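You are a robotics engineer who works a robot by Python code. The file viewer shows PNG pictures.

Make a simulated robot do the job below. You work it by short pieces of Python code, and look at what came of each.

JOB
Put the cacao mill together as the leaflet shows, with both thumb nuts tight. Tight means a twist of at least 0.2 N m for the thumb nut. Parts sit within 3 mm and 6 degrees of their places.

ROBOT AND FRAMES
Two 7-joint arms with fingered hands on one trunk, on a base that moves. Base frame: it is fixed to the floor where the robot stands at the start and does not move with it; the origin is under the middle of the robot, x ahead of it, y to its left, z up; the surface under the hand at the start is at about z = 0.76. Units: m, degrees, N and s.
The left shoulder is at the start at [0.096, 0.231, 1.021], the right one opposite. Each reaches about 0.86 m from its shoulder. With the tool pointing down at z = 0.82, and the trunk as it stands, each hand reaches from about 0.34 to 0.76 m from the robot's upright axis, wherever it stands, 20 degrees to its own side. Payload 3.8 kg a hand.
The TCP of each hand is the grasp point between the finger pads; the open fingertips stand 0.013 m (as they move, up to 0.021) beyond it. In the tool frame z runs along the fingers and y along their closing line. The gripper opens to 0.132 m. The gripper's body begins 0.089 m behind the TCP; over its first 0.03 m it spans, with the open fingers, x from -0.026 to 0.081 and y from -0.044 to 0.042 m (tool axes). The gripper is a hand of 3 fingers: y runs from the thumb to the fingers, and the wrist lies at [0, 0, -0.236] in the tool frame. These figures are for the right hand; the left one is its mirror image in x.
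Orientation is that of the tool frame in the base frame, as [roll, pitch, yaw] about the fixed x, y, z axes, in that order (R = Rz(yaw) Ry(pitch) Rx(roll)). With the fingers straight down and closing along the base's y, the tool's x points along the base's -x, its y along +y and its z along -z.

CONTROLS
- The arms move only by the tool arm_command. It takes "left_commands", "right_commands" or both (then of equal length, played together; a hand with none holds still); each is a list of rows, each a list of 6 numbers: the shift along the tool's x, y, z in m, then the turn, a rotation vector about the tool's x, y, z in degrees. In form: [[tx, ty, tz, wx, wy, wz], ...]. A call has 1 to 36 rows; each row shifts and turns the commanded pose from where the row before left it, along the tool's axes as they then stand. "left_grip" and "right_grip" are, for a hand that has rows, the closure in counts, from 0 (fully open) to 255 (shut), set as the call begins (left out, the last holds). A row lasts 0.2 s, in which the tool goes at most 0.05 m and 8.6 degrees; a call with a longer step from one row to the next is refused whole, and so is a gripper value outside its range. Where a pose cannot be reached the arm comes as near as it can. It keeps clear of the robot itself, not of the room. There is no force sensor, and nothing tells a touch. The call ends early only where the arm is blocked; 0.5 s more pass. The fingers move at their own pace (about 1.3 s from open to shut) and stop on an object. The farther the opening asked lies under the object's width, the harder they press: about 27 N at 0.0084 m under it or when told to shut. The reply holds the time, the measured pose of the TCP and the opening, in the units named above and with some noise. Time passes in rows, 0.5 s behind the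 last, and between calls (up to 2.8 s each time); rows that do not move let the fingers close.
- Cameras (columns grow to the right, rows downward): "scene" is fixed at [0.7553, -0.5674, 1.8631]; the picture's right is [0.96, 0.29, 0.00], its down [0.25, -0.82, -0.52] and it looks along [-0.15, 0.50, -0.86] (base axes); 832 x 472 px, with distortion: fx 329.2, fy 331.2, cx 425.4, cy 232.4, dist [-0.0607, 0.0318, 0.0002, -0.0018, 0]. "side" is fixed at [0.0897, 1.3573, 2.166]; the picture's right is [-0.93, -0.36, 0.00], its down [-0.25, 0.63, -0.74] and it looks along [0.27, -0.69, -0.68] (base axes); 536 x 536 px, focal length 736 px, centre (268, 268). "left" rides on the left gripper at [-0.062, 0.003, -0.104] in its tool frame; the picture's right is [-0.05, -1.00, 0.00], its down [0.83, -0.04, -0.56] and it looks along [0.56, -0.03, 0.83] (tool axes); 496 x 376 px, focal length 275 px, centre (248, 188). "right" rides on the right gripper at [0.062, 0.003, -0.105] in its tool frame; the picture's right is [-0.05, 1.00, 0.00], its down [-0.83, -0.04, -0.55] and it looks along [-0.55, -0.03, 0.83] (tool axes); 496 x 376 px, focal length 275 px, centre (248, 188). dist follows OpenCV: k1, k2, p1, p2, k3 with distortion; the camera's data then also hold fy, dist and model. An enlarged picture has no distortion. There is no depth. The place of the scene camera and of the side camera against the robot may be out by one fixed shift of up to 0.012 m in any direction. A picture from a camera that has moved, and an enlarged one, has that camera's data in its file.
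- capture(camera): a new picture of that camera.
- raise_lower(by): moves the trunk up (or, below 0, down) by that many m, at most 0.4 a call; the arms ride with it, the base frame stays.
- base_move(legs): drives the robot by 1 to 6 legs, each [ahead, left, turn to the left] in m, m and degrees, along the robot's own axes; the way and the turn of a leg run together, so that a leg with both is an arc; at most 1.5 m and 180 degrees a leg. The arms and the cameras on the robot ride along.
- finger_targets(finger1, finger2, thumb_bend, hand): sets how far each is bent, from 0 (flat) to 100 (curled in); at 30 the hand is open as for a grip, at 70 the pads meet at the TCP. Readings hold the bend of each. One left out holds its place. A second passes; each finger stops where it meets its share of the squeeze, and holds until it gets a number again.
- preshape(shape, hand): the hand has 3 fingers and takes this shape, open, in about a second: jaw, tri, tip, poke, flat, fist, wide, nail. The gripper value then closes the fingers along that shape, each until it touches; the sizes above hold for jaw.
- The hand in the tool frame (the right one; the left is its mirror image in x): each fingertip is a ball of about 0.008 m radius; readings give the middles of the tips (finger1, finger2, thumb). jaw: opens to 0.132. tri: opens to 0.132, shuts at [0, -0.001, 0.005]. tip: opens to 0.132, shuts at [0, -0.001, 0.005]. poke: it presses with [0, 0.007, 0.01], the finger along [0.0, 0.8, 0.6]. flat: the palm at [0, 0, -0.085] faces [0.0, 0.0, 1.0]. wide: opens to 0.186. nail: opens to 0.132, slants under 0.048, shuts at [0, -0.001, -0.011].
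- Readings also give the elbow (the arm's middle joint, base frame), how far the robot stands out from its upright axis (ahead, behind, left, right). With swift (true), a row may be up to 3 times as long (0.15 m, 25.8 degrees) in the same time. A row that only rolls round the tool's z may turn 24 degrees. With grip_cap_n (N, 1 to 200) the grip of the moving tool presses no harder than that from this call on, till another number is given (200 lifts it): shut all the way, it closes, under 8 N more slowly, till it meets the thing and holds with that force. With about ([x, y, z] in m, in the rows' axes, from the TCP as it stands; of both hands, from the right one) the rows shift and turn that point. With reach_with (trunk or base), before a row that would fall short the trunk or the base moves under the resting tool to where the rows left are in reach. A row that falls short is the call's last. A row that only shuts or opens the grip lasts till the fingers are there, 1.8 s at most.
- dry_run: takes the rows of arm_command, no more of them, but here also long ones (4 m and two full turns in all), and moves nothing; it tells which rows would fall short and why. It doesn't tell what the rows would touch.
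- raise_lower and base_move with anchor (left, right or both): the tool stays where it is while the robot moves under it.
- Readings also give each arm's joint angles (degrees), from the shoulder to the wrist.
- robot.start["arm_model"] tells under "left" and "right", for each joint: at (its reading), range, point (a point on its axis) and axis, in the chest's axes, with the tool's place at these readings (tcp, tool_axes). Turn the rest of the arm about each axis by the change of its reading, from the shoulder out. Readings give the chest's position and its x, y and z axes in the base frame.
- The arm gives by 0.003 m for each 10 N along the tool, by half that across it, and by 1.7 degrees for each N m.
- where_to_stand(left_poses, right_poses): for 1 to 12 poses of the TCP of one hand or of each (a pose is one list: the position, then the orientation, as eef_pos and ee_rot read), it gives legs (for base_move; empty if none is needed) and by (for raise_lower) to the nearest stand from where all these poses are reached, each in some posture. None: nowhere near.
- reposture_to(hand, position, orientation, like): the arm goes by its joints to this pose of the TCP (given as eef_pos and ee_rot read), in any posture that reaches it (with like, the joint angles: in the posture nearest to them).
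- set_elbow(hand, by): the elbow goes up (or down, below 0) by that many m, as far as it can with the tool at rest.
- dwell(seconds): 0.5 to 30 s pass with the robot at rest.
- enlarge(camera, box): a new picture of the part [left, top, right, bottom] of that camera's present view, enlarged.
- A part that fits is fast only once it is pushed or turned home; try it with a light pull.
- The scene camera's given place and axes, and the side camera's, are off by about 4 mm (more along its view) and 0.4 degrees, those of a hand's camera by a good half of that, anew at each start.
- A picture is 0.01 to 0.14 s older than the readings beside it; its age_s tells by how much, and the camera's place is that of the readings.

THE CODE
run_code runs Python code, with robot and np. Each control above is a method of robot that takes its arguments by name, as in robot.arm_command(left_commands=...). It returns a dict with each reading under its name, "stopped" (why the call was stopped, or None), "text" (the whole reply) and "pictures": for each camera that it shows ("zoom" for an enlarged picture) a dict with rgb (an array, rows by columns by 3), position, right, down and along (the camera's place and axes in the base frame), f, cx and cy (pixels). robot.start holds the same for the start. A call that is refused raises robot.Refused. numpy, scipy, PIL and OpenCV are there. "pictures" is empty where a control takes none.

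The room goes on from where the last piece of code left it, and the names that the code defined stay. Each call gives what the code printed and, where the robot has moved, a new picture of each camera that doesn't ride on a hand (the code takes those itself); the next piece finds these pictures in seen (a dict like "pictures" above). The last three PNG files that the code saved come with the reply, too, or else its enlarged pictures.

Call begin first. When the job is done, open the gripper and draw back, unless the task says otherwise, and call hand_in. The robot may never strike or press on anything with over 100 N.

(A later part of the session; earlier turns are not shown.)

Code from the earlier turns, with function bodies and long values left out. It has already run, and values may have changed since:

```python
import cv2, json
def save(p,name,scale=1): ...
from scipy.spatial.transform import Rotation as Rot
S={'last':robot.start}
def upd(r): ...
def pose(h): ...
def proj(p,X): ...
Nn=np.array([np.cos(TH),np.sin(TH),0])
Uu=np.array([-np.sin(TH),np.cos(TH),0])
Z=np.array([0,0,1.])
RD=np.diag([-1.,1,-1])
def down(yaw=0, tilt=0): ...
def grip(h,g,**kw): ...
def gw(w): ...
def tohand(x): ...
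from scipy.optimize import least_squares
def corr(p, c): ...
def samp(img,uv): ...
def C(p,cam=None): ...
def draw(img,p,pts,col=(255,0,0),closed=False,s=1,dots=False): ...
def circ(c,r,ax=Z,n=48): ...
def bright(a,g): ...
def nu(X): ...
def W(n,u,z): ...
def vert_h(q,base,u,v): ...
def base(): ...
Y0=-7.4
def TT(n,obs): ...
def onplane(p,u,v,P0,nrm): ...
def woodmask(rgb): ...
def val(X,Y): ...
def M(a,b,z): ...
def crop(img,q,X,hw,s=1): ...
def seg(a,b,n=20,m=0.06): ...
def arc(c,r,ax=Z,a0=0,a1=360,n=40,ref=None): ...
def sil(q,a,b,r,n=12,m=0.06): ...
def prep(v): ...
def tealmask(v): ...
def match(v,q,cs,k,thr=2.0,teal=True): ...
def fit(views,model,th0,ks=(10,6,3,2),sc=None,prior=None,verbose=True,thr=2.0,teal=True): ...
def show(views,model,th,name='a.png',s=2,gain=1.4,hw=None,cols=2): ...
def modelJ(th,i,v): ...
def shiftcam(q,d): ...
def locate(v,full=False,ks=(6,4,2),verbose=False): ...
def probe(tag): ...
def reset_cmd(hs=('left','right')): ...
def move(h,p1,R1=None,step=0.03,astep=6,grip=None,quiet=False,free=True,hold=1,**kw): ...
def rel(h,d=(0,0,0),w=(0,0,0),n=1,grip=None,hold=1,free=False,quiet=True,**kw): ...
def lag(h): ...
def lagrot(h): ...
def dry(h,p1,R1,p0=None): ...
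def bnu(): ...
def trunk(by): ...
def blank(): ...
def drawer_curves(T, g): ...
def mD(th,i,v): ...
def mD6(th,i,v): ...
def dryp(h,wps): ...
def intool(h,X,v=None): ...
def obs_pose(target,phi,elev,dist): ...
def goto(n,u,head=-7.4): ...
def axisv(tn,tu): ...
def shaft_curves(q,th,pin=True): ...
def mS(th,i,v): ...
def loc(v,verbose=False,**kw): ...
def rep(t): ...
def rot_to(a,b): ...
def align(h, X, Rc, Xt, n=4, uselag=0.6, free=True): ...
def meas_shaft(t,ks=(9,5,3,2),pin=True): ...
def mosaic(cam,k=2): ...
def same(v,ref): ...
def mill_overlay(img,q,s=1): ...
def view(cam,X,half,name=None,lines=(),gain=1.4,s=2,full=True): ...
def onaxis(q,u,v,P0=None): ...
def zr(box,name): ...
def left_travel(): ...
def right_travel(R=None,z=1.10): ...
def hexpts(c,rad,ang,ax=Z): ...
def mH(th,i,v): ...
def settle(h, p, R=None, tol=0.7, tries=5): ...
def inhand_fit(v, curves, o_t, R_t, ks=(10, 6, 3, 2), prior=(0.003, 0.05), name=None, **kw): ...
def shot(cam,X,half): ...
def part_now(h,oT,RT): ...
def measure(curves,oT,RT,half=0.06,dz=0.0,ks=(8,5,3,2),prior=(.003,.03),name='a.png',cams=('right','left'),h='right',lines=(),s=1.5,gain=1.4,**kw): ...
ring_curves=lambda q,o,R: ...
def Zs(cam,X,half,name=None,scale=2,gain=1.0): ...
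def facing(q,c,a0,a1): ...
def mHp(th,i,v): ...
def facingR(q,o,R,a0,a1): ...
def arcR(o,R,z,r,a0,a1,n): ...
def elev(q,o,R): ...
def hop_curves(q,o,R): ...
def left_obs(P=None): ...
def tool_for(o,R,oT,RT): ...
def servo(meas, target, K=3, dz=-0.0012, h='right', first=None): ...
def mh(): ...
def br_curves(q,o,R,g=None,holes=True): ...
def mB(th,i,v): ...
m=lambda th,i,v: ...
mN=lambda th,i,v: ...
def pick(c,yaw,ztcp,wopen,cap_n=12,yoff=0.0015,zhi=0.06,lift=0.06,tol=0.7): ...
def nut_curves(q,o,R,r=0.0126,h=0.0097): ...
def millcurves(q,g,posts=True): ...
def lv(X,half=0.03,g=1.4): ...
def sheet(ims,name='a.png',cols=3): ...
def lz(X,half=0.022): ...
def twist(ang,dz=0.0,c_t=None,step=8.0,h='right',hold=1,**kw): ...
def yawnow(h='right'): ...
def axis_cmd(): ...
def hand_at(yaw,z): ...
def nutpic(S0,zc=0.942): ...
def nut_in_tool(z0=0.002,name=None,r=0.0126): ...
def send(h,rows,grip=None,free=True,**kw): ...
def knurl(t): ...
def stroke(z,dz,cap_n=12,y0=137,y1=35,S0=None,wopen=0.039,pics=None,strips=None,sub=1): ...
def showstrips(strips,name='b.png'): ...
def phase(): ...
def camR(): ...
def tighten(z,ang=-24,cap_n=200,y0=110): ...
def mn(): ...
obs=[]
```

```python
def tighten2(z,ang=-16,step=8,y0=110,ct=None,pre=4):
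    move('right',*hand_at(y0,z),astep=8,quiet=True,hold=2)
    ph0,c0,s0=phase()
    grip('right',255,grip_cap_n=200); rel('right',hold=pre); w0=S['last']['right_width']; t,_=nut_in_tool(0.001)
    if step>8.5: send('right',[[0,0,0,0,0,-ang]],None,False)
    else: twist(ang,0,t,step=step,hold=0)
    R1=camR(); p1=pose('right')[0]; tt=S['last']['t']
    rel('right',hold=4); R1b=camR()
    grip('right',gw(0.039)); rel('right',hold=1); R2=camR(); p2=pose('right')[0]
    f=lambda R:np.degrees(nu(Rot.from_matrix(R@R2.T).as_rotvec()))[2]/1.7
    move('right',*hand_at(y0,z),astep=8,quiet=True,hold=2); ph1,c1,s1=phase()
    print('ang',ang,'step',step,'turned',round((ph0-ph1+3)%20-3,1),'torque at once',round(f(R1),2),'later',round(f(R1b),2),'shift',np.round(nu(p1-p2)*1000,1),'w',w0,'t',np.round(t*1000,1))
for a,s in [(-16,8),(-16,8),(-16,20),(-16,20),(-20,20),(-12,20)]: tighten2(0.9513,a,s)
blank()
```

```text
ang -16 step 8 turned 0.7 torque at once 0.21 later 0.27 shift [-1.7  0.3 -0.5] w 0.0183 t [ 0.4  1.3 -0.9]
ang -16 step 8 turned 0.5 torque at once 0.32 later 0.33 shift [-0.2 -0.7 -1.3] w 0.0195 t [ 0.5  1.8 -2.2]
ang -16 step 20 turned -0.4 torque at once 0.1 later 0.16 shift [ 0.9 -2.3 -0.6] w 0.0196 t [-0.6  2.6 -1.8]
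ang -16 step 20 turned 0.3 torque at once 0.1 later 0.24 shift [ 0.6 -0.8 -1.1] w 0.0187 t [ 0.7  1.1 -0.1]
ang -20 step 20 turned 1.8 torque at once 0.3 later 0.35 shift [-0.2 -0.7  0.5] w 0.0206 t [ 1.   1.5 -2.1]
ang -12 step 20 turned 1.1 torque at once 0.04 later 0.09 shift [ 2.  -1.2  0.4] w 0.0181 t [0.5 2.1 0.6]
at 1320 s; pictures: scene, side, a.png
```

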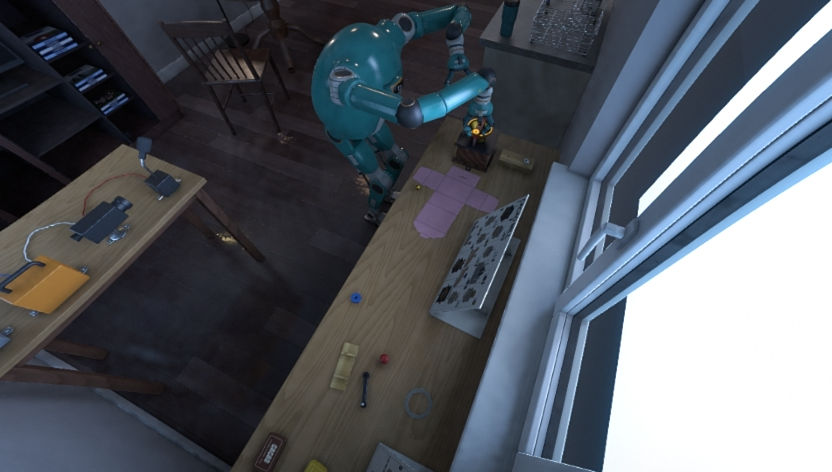

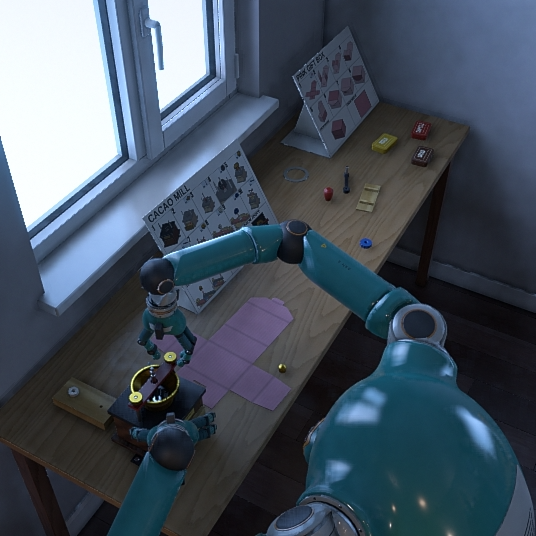

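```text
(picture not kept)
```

```python
for a,s in [(-18,8),(-20,20)]: tighten2(0.9505,a,s)
rel('right',(0,0,0.075),n=8,free=True)
OBS=obs_pose(M(0,0,0.95),33,12,0.33); move('left',*OBS,quiet=True)
AXC=W(0.5926,0.6675,0)
move('right',*hand_at(110,1.025),quiet=True); move('right',*hand_at(110,0.965),step=0.01,quiet=True)
obs=[]
for yaw in [100,120,110]:
    move('right',*hand_at(yaw,0.953),astep=8,step=0.005,quiet=True,hold=2); t,X=nut_in_tool(0.001); obs.append(X); print(yaw,np.round(t*1000,1),nu(X))
AXC=np.mean(obs,0)*[1,1,0]
for a,s in [(-14,8),(-16,8),(-16,8),(-20,20),(-16,8),(-20,20)]: tighten2(0.9505,a,s)
blank()
```

```text
ang -18 step 8 turned 2.7 torque at once 0.12 later 0.12 shift [ 0.4 -3.2 -0.5] w 0.02 t [ 0.2  2.2 -1.4]
ang -20 step 20 turned 0.3 torque at once -0.15 later -0.21 shift [-1.4 -5.  -1.1] w 0.0179 t [-3.8  0.8 -1.3]
100 [1.2 3.1 0.8] [0.5926 0.667  0.9519]
120 [-0.1  1.7  1.5] [0.5927 0.6674 0.9518]
110 [1.5 1.1 0.7] [0.5943 0.6673 0.9522]
ang -14 step 8 turned 0.9 torque at once 0.27 later 0.33 shift [-2.  -1.  -1.2] w 0.0186 t [ 1.5  2.7 -1.2]
ang -16 step 8 turned 1.5 torque at once 0.24 later 0.32 shift [ 0.9  0.2 -1. ] w 0.02 t [ 1.   1.9 -1.9]
ang -16 step 8 turned 1.7 torque at once 0.31 later 0.24 shift [ 1.3 -1.7  0.1] w 0.0197 t [ 0.8  2.2 -2.6]
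ang -20 step 20 turned 1.1 torque at once 0.13 later 0.28 shift [ 0.5 -0.5 -0.1] w 0.0199 t [ 2.2  1.1 -1. ]
ang -16 step 8 turned 0.7 torque at once 0.15 later 0.18 shift [ 0.9  1.2 -1.8] w 0.0202 t [-0.4  2.4 -2.6]
ang -20 step 20 turned 1.0 torque at once 0.19 later 0.3 shift [ 0.3 -2.3 -0.1] w 0.0206 t [ 2.7  2.6 -1.7]
at 1394 s; pictures: scene, side, a.png
```

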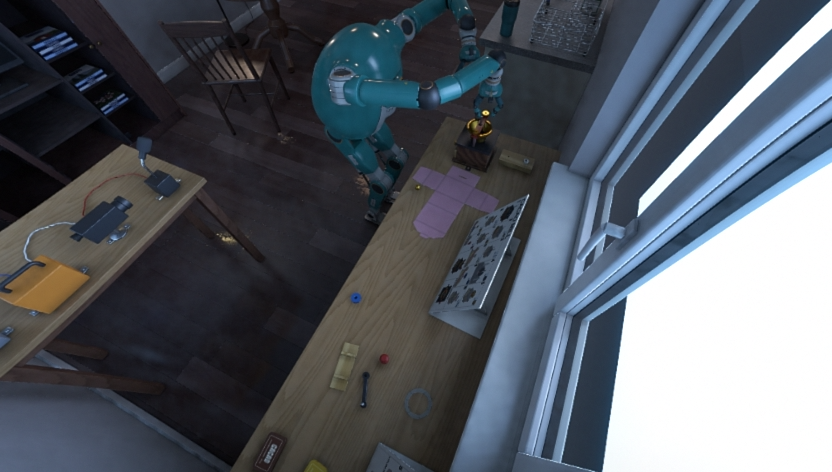

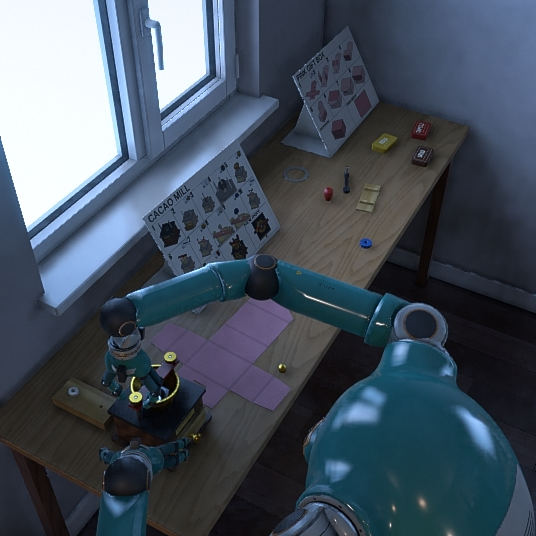

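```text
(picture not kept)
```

```python
rel('right',(0,0,0.10),n=10,free=True)
left_travel(); move('left',W(0.44,0.92,1.20),quiet=True); right_travel(down(Y0+30,0),1.18)
goto(0.12,0.64)
trunk(-0.1)
RBu=down(Y0+20,0)
dryp('right',[(W(0.74,0.50,1.06),RBu),(W(0.80,0.62,0.92),RBu),(W(0.8185,0.636,0.79),RBu)])
print(nu(pose('right')[0]),nu(pose('left')[0]))
```

```text
base [0.1205 0.637 ] -7.4 stopped None t 1405.2
trunk [-0.302, 0.179] None
3 right hand would fall short: row 2, 3 (row 2: the arm is stretched; short by 0.031 m and 0.0 degrees; no clear posture reaches the last pose from here; it does with the base 0.1 m ahead and 0.0 to the left; it does with the tool turned by [3.0, -15.0, 0.0] degrees about the base axes; with reach_with the robot looks for a place from which the rows are in reach)
[0.5714 0.4182 1.0806] [0.5213 0.9434 1.0999]
at 1407 s; pictures: scene, side
```

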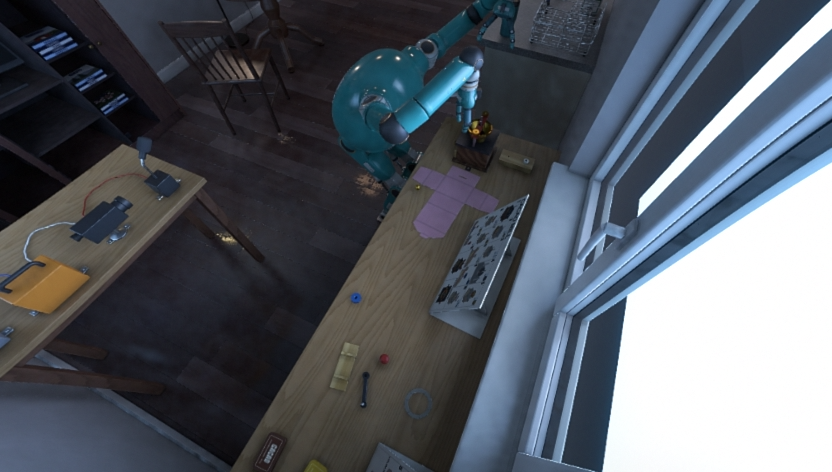

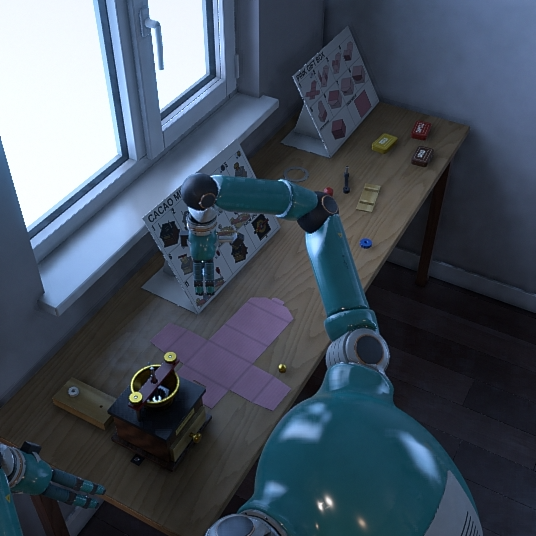

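```python
goto(0.125,0.585)
r=upd(robot.base_move(legs=[[0,0,20]])); reset_cmd(); print(r['stopped'],bnu(),base())
dryp('right',[(W(0.74,0.52,1.06),RBu),(W(0.80,0.62,0.92),RBu),(W(0.8185,0.636,0.79),RBu)])
print(nu(pose('right')[0]),nu(pose('left')[0]))
```

```text
base [0.1263 0.5857] -7.5 stopped None t 1408.5
None [0.1255 0.5861] [ 0.1999  0.5651 12.2   ]
3 every row is in reach
[0.6237 0.5335 1.0793] [0.4    1.0109 1.0986]
at 1410 s; pictures: scene, side
```

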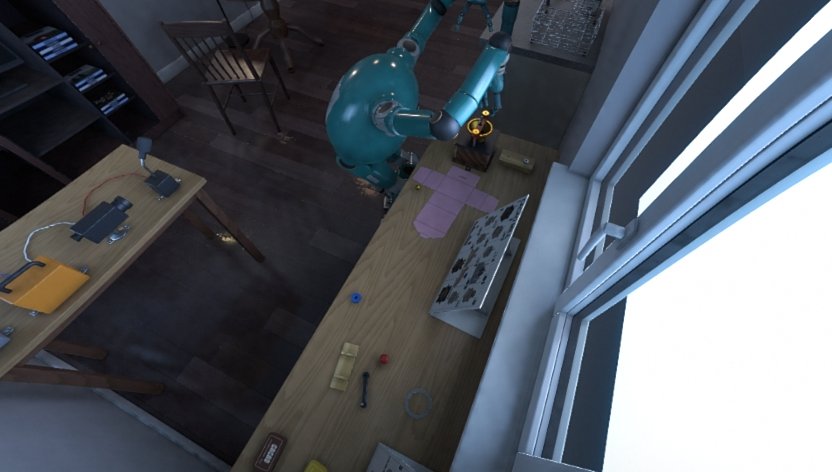

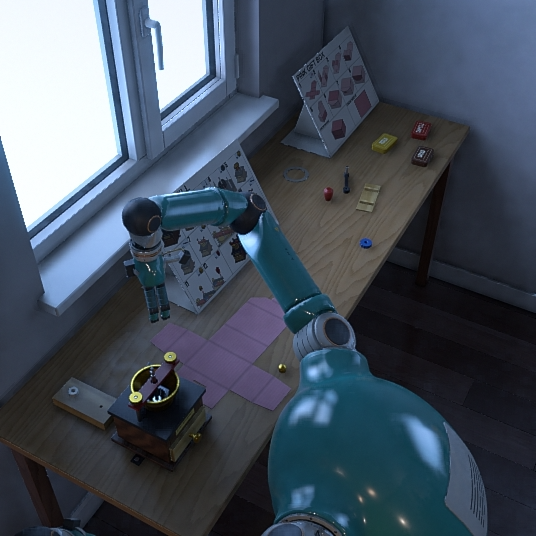

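```python
move('right',W(0.75,0.54,1.05),RBu,step=0.02,quiet=True)
r=move('right',W(0.805,0.62,0.90),down(Y0+20,0),step=0.02,hold=3); print(nu(r['right_elbow']))
u1=Zs('right',W(0.8185,0.636,0.79),0.03)
r=move('right',W(0.8185,0.615,0.835),down(Y0+70,12),step=0.012,hold=3); print(nu(r['right_elbow']))
u2=Zs('right',W(0.8185,0.636,0.79),0.025)
save(np.hstack([bright(u1['rgb'],1.3),bright(u2['rgb'],1.3)]),'a.png',1.3)
```

```text
right at [0.8044 0.6213 0.9007] err [-0.6  1.3  0.7] [0.1 0.1 0.2] J [131, 54, -85, 60, 104, -95, -55] w 0.0366
[0.6091 0.3961 1.1018]
right at [0.8177 0.6145 0.8359] err [-0.8 -0.5  0.9] [-0.1 -0.2 -0.1] J [120, 63, -79, 73, 101, -79, -103] w 0.0366
[0.613  0.3337 1.0583]
at 1417 s; pictures: scene, side, a.png
```

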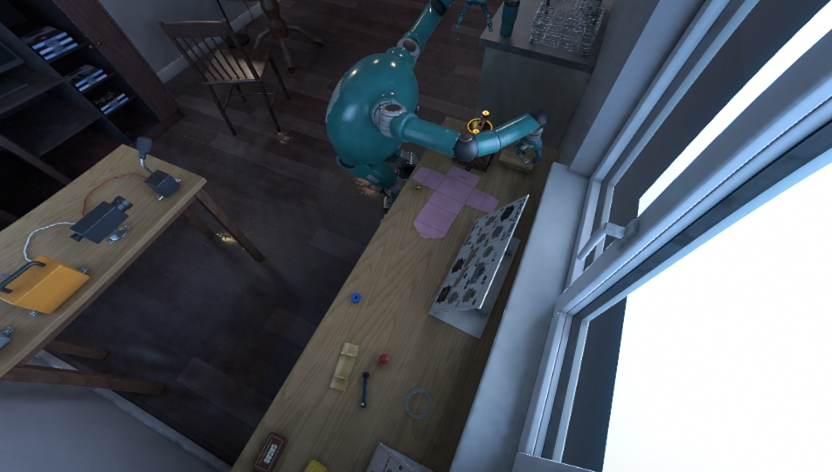

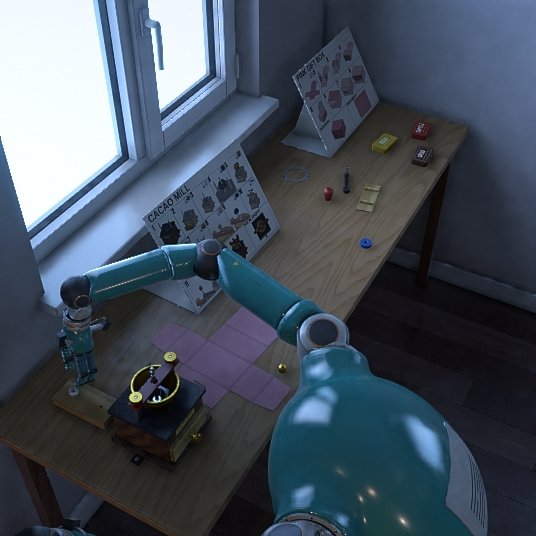

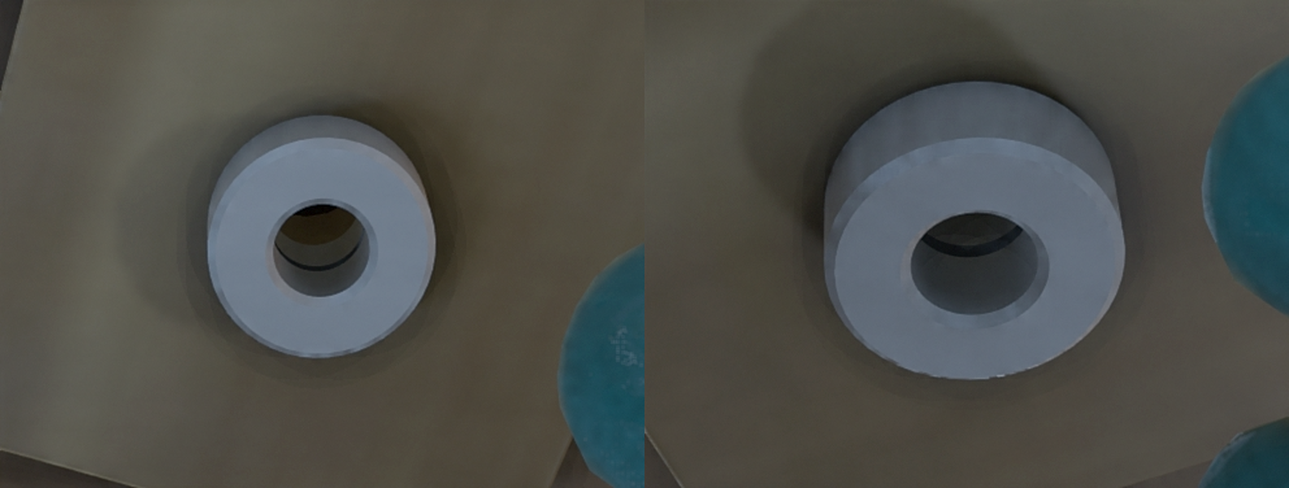

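```python
q1,q2=C(u1),C(u2)
c=TT('c',[(q1,321,248,1.3),(q2,979-645,269,1.3)])
def mU(th,i,v):
    q=C(v); c=W(*th[:3]); I=np.eye(3)
    return q,[arcR(c,I,-0.0008,th[3],*facingR(q,c,I,100,260),30),arcR(c,I,-0.0008,th[3],*facingR(q,c,I,-70,70),24),arcR(c,I,-0.0008,th[4],*facingR(q,c,I,100,260),20),arcR(c,I,-th[5],th[3],*facingR(q,c,I,-70,70),24)]
tU=fit([u1,u2],mU,[*nu(c),0.0115,0.0048,0.008],ks=(10,6,4,2),thr=1.2); print(tU)
show([u1,u2],mU,tU,s=1.3)
```

```text
c [0.8175 0.6354 0.7943] [0.08 0.08]
fit: n [98, 97] med px [0.27, 0.28]
[0.818  0.6357 0.7941 0.0116 0.0049 0.0083]
at 1417 s; pictures: a.png
```

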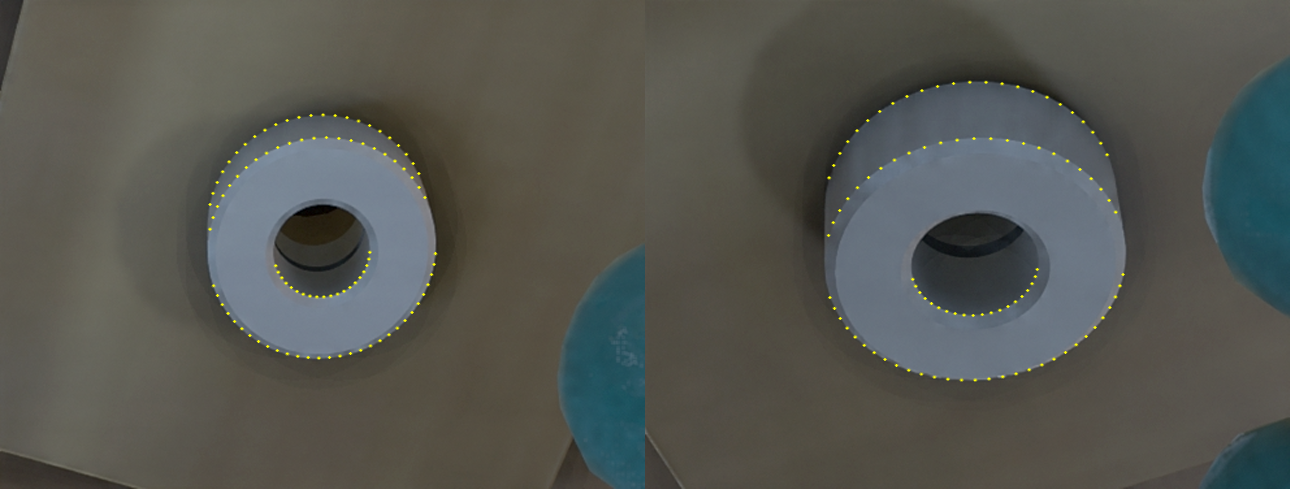

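```python
R_=down(Y0+60,0); P=W(tU[0],tU[1],0.803)-R_[:,1]*0.002
move('right',P+Z*0.02,R_,grip=gw(0.034),quiet=True); move('right',P,R_,step=0.005,quiet=True); settle('right',P,tol=0.6,tries=8)
for i in range(7):
    rel('right',(0,0,-0.0012),hold=2,quiet=False)
    if lag('right')[2]>1.6: break
def bush_curves(q,o,R,sleeve=True):
    e=elev(q,o,R); r=0.0116; cs=[]
    if e>8: cs+=[arcR(o,R,-0.0008,r,*facingR(q,o,R,100,260),30)]
    if e>25: cs+=[arcR(o,R,-0.0008,0.0049,*facingR(q,o,R,100,260),20)]
    cs+=[arcR(o,R,-0.0008,r,*facingR(q,o,R,-70,70),24),arcR(o,R,-0.0083,r,*facingR(q,o,R,-70,70),24)]
    if e<30: cs+=sil(q,o-R[:,2]*0.0083,o,r,6,0.2)+sil(q,o-R[:,2]*0.015,o-R[:,2]*0.010,0.0072,5,0.1)
    return cs
r=grip('right',255,grip_cap_n=10); r=rel('right',hold=4,quiet=False); print(r['right_fingertips'])
ims=[bright(Zs('right',pose('right')[0]+[0,0,-0.005],0.03)['rgb'],1.4)]
rel('right',(0,0,0.007),n=4,hold=5,quiet=False)
v=Zs('right',pose('right')[0]+[0,0,-0.005],0.03); ims.append(bright(v['rgb'],1.4)); sheet(ims)
oT,RT=inhand_fit(v,bush_curves,np.array([0,0.002,0.004]),RD.copy(),ks=(22,14,8,4,2),prior=(.003,.03),name='b.png',thr=1.2)
```

```text
right settled [1.6 0.4 0.8] 7
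right at [0.8201 0.6352 0.8013] lag [ 0.4  0.5 -0.2] w 0.0359
right at [0.8199 0.6355 0.8012] lag [0.1 0.8 0.9] w 0.0359
right at [0.8203 0.6352 0.8013] lag [0.6 0.5 2.2] w 0.0359
right at [0.82   0.6358 0.8015] lag [0.3 1.1 2.4] w 0.0132
[[0.0124, 0.0136, 0.0053], [-0.0121, 0.0137, 0.0051], [0.0005, -0.0156, 0.0043]]
right at [0.8202 0.6356 0.8074] lag [0.4 0.9 1.3] w 0.0099
fit: n [24] med px [0.54]
in hand mm [  9.93   2.68 -11.07] turn [-0.77 16.62  0.06]
at 1432 s; pictures: scene, side, a.png, b.png
```

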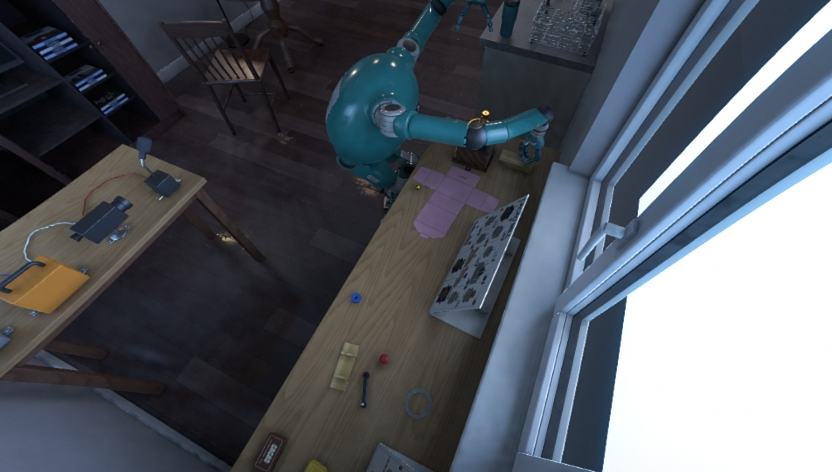

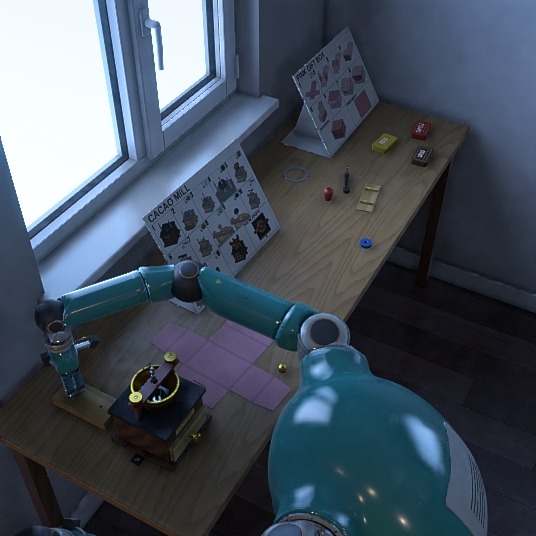

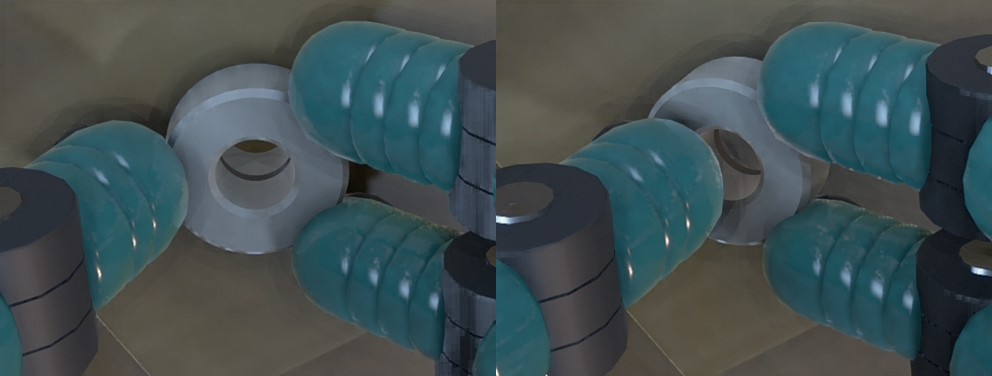

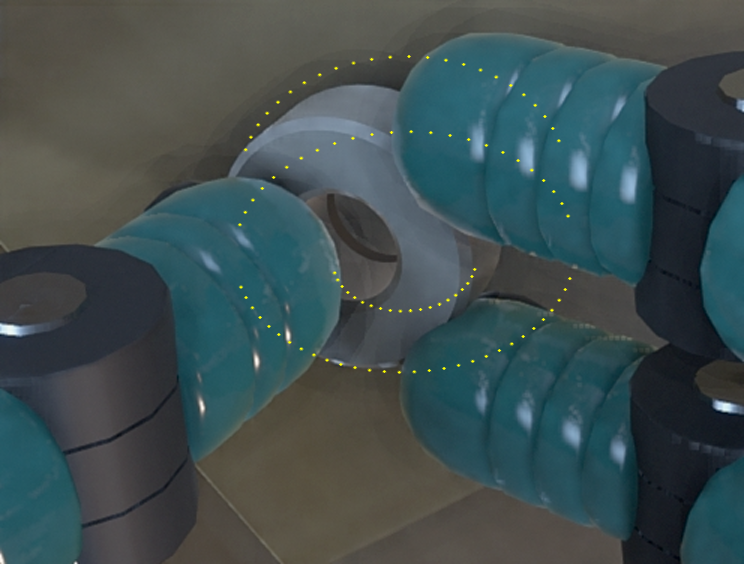

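```python
print(pose('right'))
print({k:v for k,v in S['last'].items() if k not in ('pictures','text')})
```

```text
(array([0.8952, 0.5247, 0.8074]), array([[-0.6046, -0.7965,  0.0021],
       [-0.7965,  0.6046,  0.0028],
       [-0.0035,  0.    , -1.    ]]))
{'stopped': None, 't': 1431.6, 'left_eef_pos': [0.5266, 0.9514, 1.0986], 'left_ee_rot': [-179.9, -29.8, -77.7], 'left_width': 0.1314, 'left_shape': 'jaw', 'left_bend': [30.0, 30.0, 30.0], 'left_fingertips': [[-0.0123, 0.0744, 0.0043], [0.0116, 0.0738, 0.0043], [0.0004, -0.0743, 0.0036]], 'left_joint angles': [101.1, 95.7, -16.8, 94.8, -44.9, 114.4, 53.2], 'left_elbow': [0.3068, 1.1267, 1.0808], 'right_eef_pos': [0.8952, 0.5247, 0.8074], 'right_ee_rot': [180.0, 0.2, -127.2], 'right_width': 0.0099, 'right_shape': 'jaw', 'right_bend': [69.0, 70.0, 67.0], 'right_fingertips': [[0.0125, 0.0104, 0.0046], [-0.0118, 0.0106, 0.0046], [-0.0002, -0.0106, 0.0029]], 'right_joint angles': [122.8, 50.4, -85.0, 58.1, 100.3, -87.5, -96.3], 'right_elbow': [0.6695, 0.3279, 1.0483], "right joints allow a turn about the tool's z of": [270.0, -70.0], 'trunk travel left (down, up)': [-0.304, 0.178], 'robot x, y, heading': [0.1999, 0.5651, 12.3], 'stands out': [0.721, 0.288, 0.593, 0.405], 'chest position': [0.2513, 0.5773, 1.007], 'chest axes': [[0.8271, 0.1797, -0.5326], [-0.2123, 0.9772, 0.0], [0.5205, 0.1131, 0.8464]]}
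at 1432 s; pictures: none, as the robot has not moved
```

```python
B0=W(0.818,0.6357,0.792)
z1=Zs('right',B0,0.035,'a.png',scale=2)
z2=Zs('scene',B0,0.08,'b.png',scale=1)
z3=Zs('side',B0,0.06,'c.png',scale=1.5)
```

```text
at 1432 s; pictures: a.png, b.png, c.png
```

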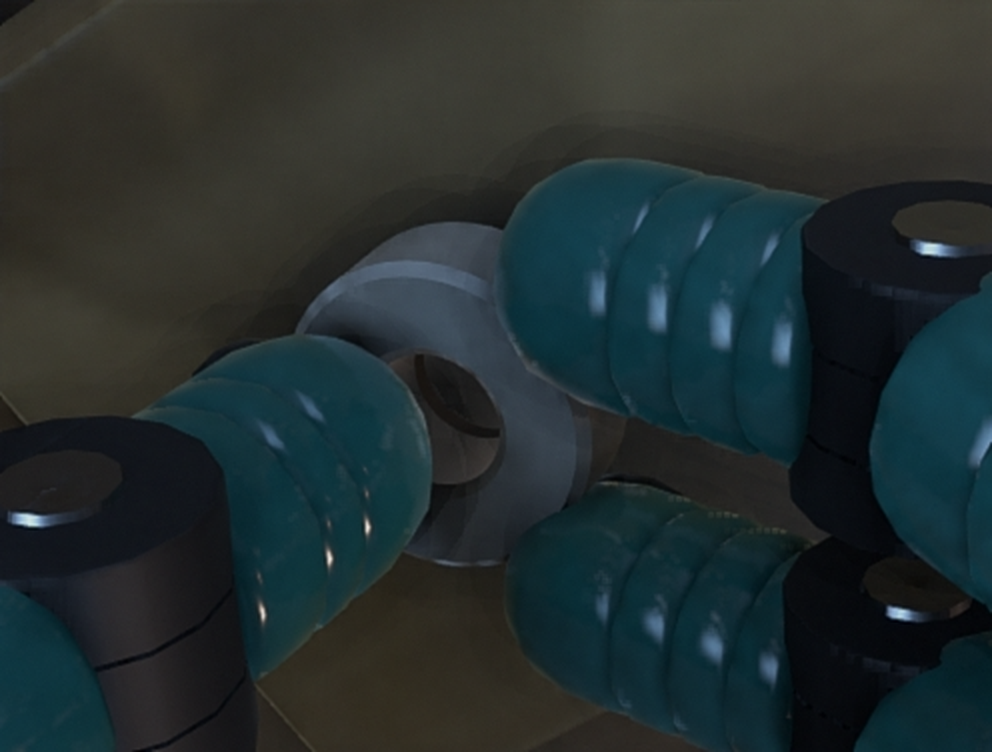

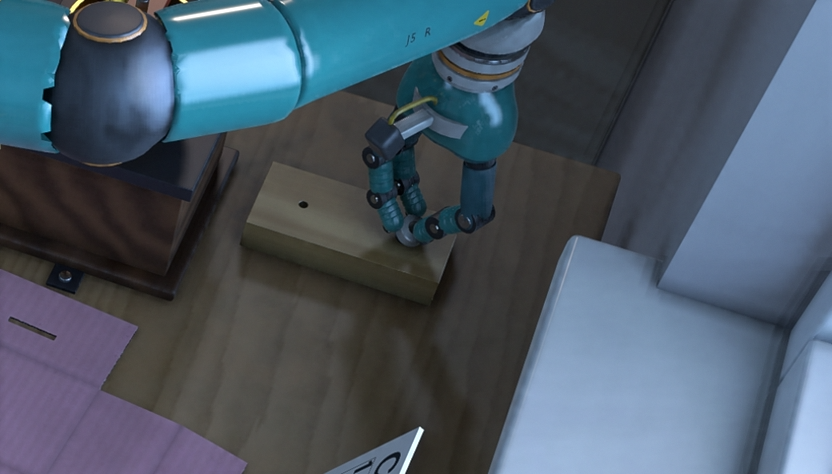

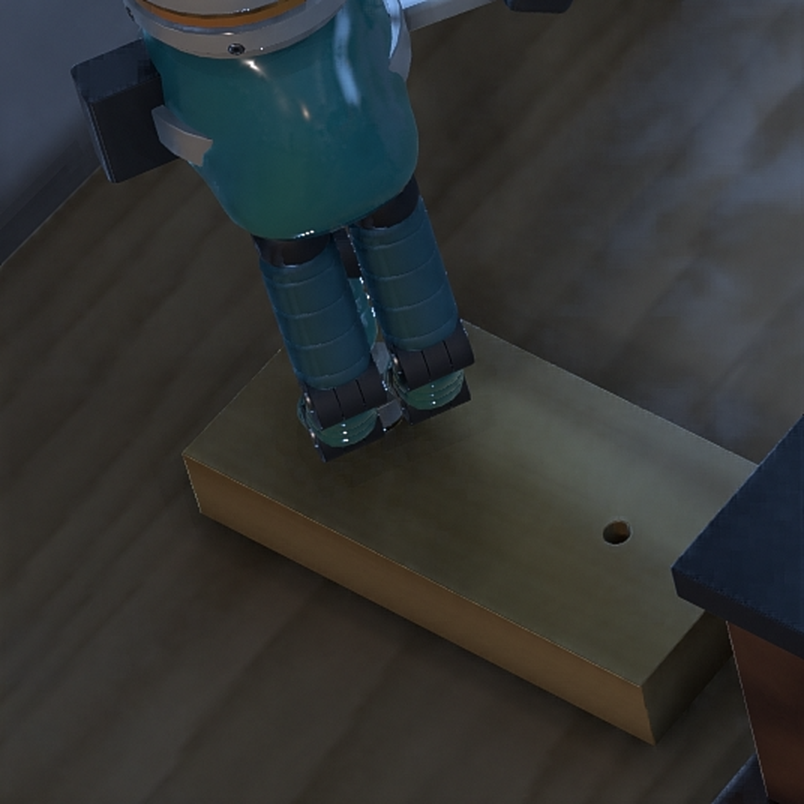

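```python
q=C(z1)
outer=np.array([(303,323),(330,287),(370,265),(410,261),(450,270),(487,288),(585,420),(591,460),(580,500)])/2
bore=np.array([(400,356),(425,352),(460,366),(490,395),(503,430),(495,462),(470,482),(440,482)])/2
low=np.array([(400,237),(440,223),(490,226),(625,425)])/2
def cd(o,ax,r,pts):
    c=proj(q,arc(o,r,ax,0,360,720)); return np.array([np.min(np.linalg.norm(c-p,axis=1)) for p in pts])
def res(x):
    o=W(*x[:3]*1e-3); ax=W(x[3],x[4],1); ax/=np.linalg.norm(ax)
    return np.concatenate([cd(o-ax*0.0008,ax,0.0116,outer),cd(o,ax,0.0049,bore),cd(o-ax*0.0083,ax,0.0116,low)])
p,R=pose('right'); t=nu(-R[:,1])
best=None
for tt in (0.3,0.6,1.0):
    s=least_squares(res,[818+t[0]*3,635.7+t[1]*3,798,t[0]*tt,t[1]*tt],diff_step=None,x_scale=[1,1,1,.05,.05],loss='soft_l1')
    o=W(*s.x[:3]*1e-3); ax=W(s.x[3],s.x[4],1); ax/=np.linalg.norm(ax)
    print(np.round(s.x,2),s.cost,'tilt',np.degrees(np.arccos(ax[2])),'sleeve end',nu(o-ax*0.0163),'flange under',nu(o-ax*0.0083))
print('thumb dir',t,'tcp',nu(p))
img=cv2.resize(bright(z1['rgb'],1.6),None,fx=2,fy=2,interpolation=cv2.INTER_CUBIC)
for c in [arc(o-ax*0.0008,0.0116,ax),arc(o,0.0049,ax),arc(o-ax*0.0083,0.0116,ax),arc(o-ax*0.0163,0.0072,ax)]: draw(img,q,c,(255,255,0),s=2)
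draw(img,q,arc(W(0.818,0.6357,0.7858),0.0076),(255,0,0),s=2)
save(img,'a.png')
```

```text
[822.89 635.2  794.56   0.37  -0.24] 16.84768709133327 tilt 23.901111725769713 sleeve end [0.8174 0.6388 0.7797] flange under [0.8201 0.637  0.787 ]
[822.89 635.18 794.6    0.37  -0.24] 16.825192239625327 tilt 23.6811348971435 sleeve end [0.8174 0.6388 0.7797] flange under [0.8201 0.637  0.787 ]
[822.87 635.21 794.55   0.39  -0.25] 17.04982162960924 tilt 24.897512537717034 sleeve end [0.8171 0.6389 0.7798] flange under [0.8199 0.6371 0.787 ]
thumb dir [ 0.8678 -0.497  -0.    ] tcp [0.8202 0.6356 0.8074]
at 1432 s; pictures: a.png
```

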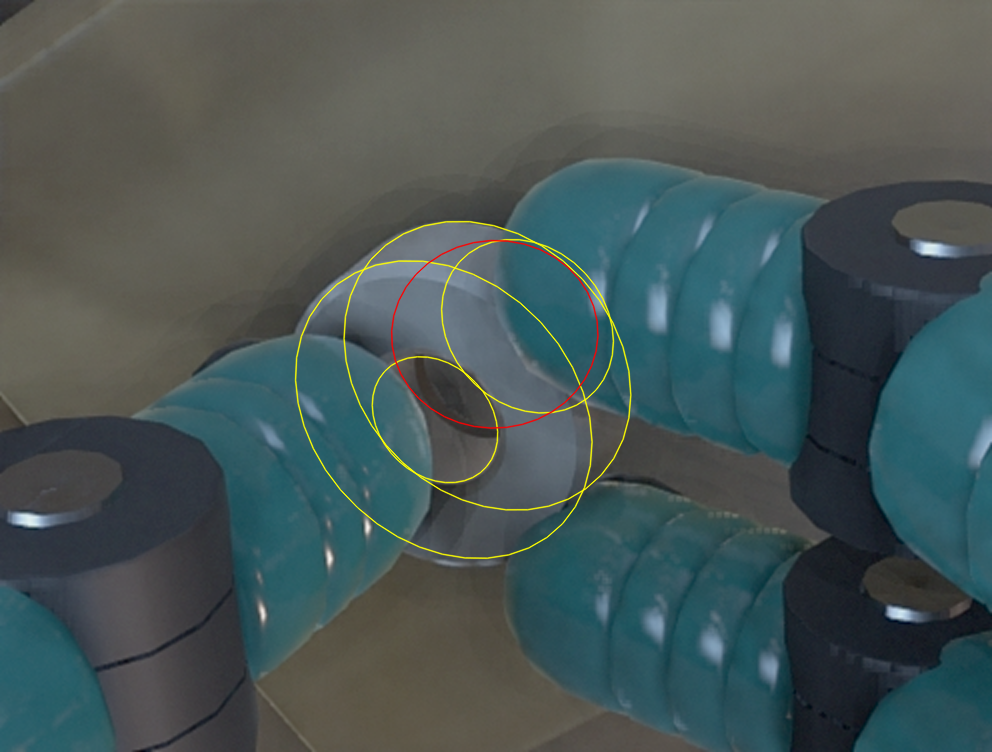

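```python
ims=[]
r=rel('right',(0,0,-0.002),n=2,quiet=False)
for w in (0.016,0.022,0.04):
    r=grip('right',gw(w),grip_cap_n=5); r=rel('right',hold=1,quiet=False)
    ims.append(bright(Zs('right',B0,0.035)['rgb'],1.5))
sheet(ims)
```

```text
right at [0.8195 0.6359 0.8062] lag [-0.2  1.2  2.1] w 0.0098
right at [0.8196 0.6358 0.8043] lag [-0.1  1.1  0.2] w 0.0161
right at [0.8196 0.6359 0.8039] lag [-0.1  1.2 -0.2] w 0.0224
right at [0.8196 0.6359 0.8039] lag [-0.1  1.2 -0.2] w 0.0401
at 1436 s; pictures: scene, side, a.png
```

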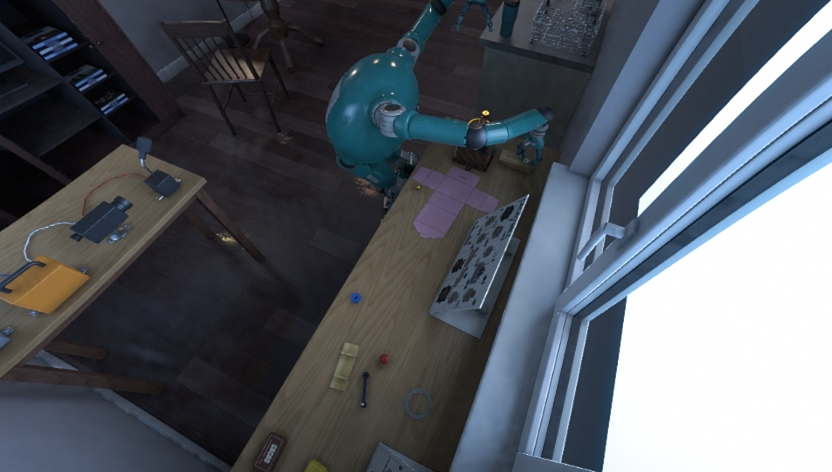

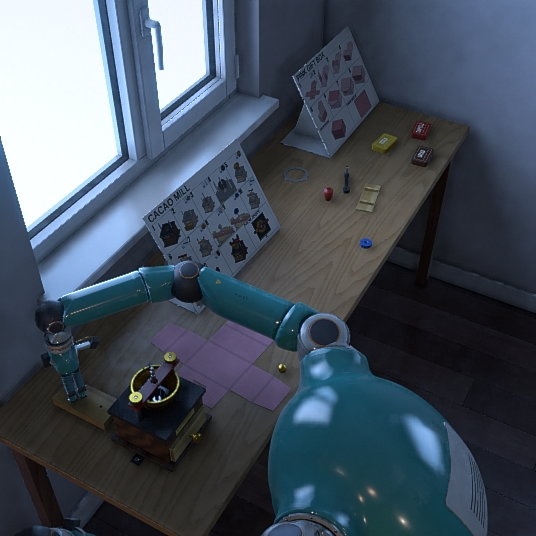

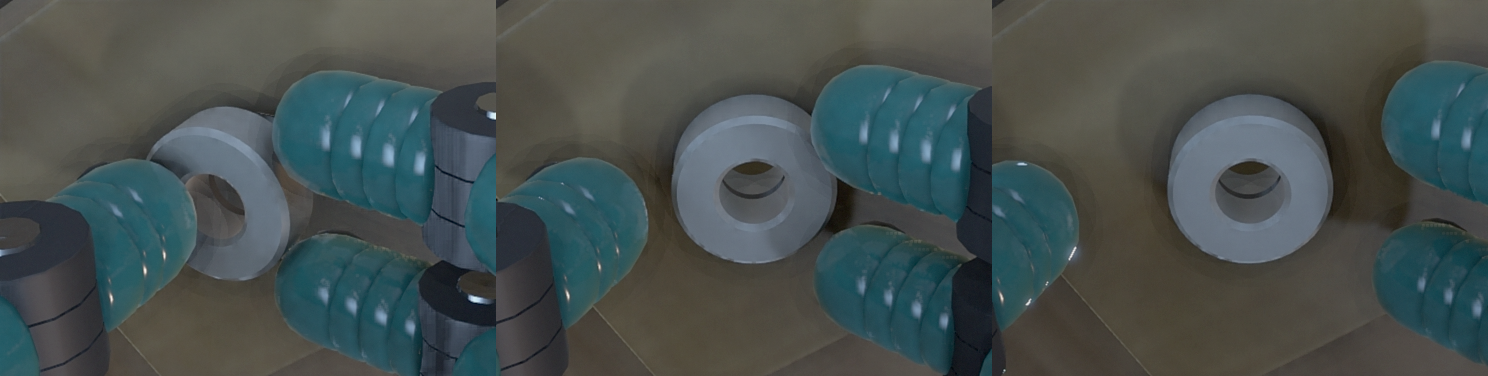

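```python
r=rel('right',(0,0,0.05),n=5,free=True,quiet=False)
r=upd(robot.preshape(shape='nail',hand='right')); print(r['right_width'],r['right_fingertips'],r['right_bend'])
ims=[]
for w in (0.048,0.04,0.033,0.023):
    r=grip('right',gw(w),grip_cap_n=5); r=rel('right',hold=1)
    print(w,gw(w),r['right_width'],r['right_fingertips'],r['right_bend'])
    p,R=pose('right'); ims.append(bright(Zs('right',p,0.05)['rgb'],1.6))
sheet(ims,cols=2)
Zs('scene',p+Z*0.02,0.08,'b.png',scale=1)
Zs('side',p+Z*0.02,0.06,'c.png',scale=1.5); None
```

```text
right at [0.8198 0.6338 0.8561] lag [ 0.  -0.8  1.6] w 0.0401
0.1311 [[0.0124, 0.0726, 0.0061], [-0.0121, 0.0729, 0.0054], [0.0, -0.0729, 0.0042]] [31.0, 30.0, 32.0]
0.048 162 0.0488 [[0.0132, 0.0325, -0.011], [-0.0124, 0.0319, -0.0111], [0.0003, -0.0331, -0.0122]] [59.0, 59.0, 42.0]
0.04 178 0.0398 [[0.0111, 0.0277, -0.0112], [-0.0121, 0.0276, -0.011], [0.0004, -0.0294, -0.0123]] [62.0, 62.0, 45.0]
0.033 191 0.0334 [[0.0122, 0.0238, -0.0106], [-0.0113, 0.0237, -0.0109], [0.0004, -0.0247, -0.0126]] [65.0, 65.0, 49.0]
0.023 211 0.0228 [[0.0115, 0.0187, -0.0109], [-0.0116, 0.0192, -0.0116], [0.0003, -0.0216, -0.0118]] [69.0, 69.0, 52.0]
at 1447 s; pictures: scene, side, a.png, b.png, c.png
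```

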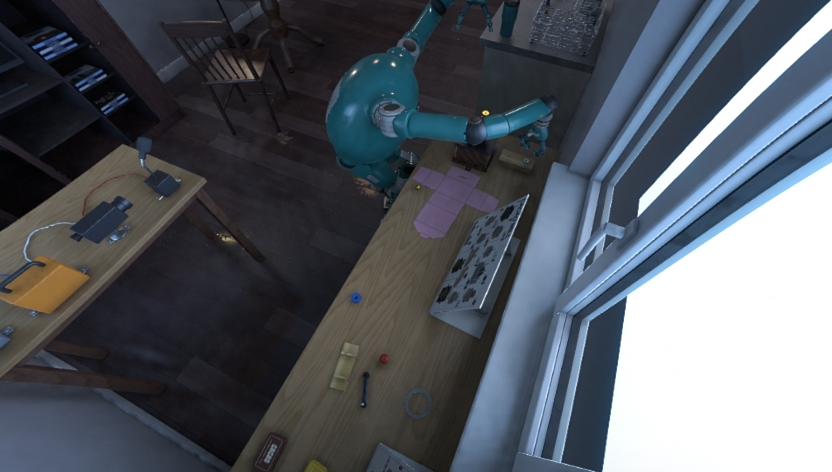

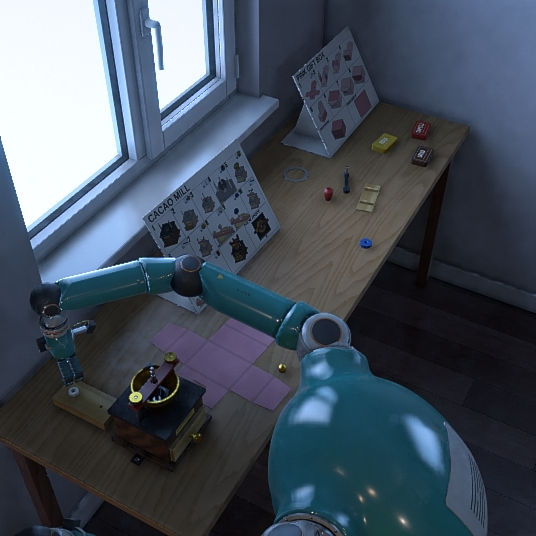

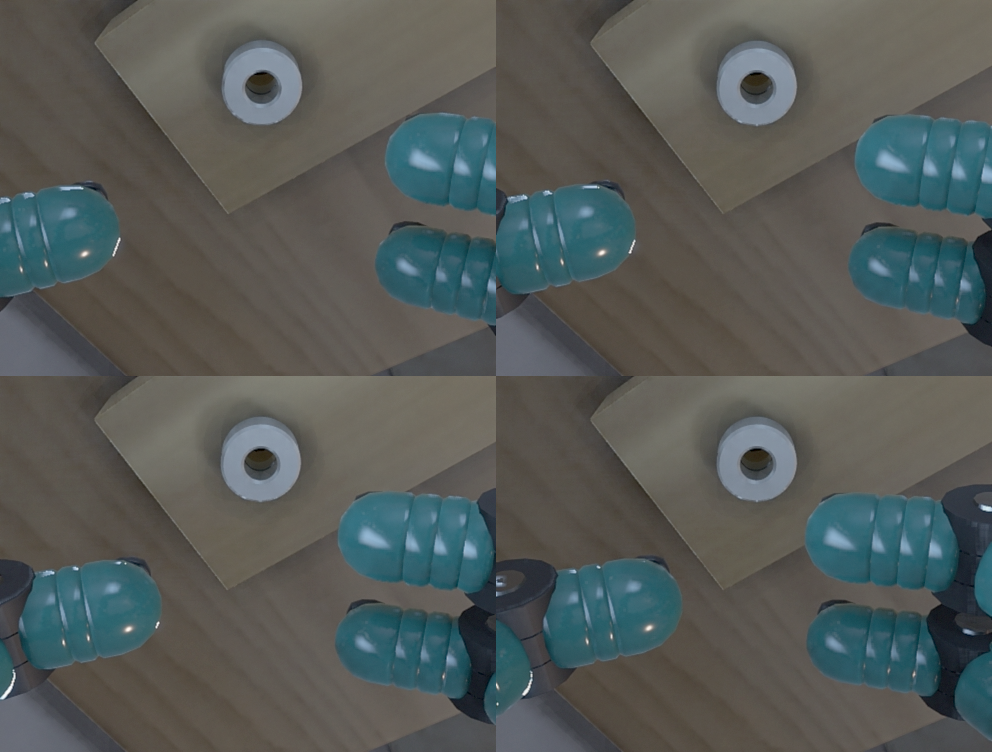

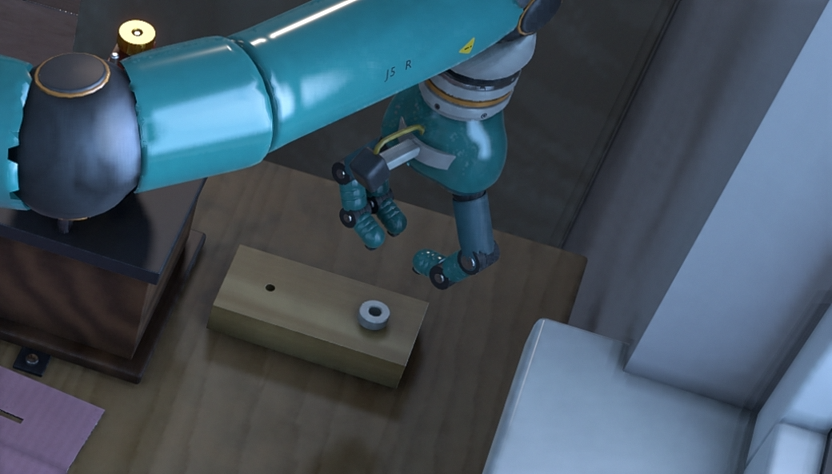

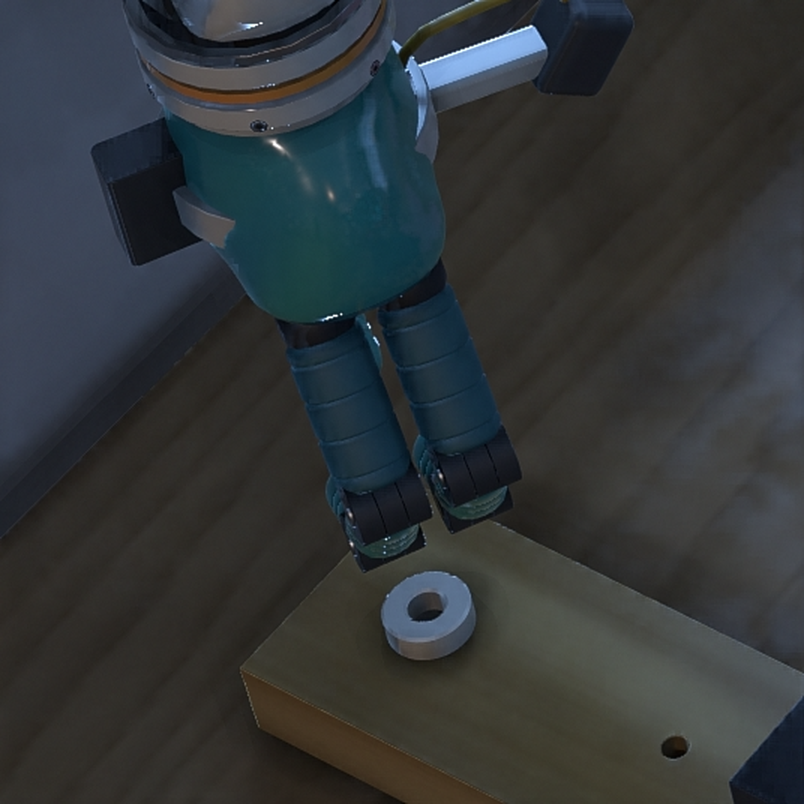

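```python
r=grip('right',gw(0.035)); r=rel('right',hold=1)
def bush_on_block(name=None,c0=None):
    c0=B1 if c0 is None else c0
    v=Zs('right',c0,0.03); q=C(v)
    def m(th,i,vv): return q,bush_curves(q,c0+W(*th[:3]),np.column_stack([Nn,Uu,Z]))
    th=fit([v],m,np.zeros(3),ks=(12,7,4,2),prior=[.003,.003,.0003])
    if name: show([v],m,th,name,s=1.5)
    c=c0+W(*th[:3]); p,R=v['tcp']; print('bush',nu(c),'in tool',np.round(R.T@(c-p)*1000,1)); return c
B1=W(0.818,0.6357,0.7941)
B1=bush_on_block()
Rb=down(Y0+60,0)
P=B1-Rb[:,1]*0.0005; P[2]=0.80
move('right',P+Z*0.012,Rb,step=0.015); 
B1=bush_on_block('a.png')
```

```text
fit: n [98] med px [0.09]
bush [0.8176 0.6374 0.7952] in tool [-1.8  3.6 60.5]
right at [0.819  0.6375 0.8123] err [1.  0.4 0.3] [ 0.   0.  -0.4] J [123, 50, -84, 57, 100, -88, -95] w 0.0332
fit: n [98] med px [0.09]
bush [0.8163 0.6378 0.7934] in tool [ 1.1  2.5 18.9]
at 1450 s; pictures: scene, side, a.png
```

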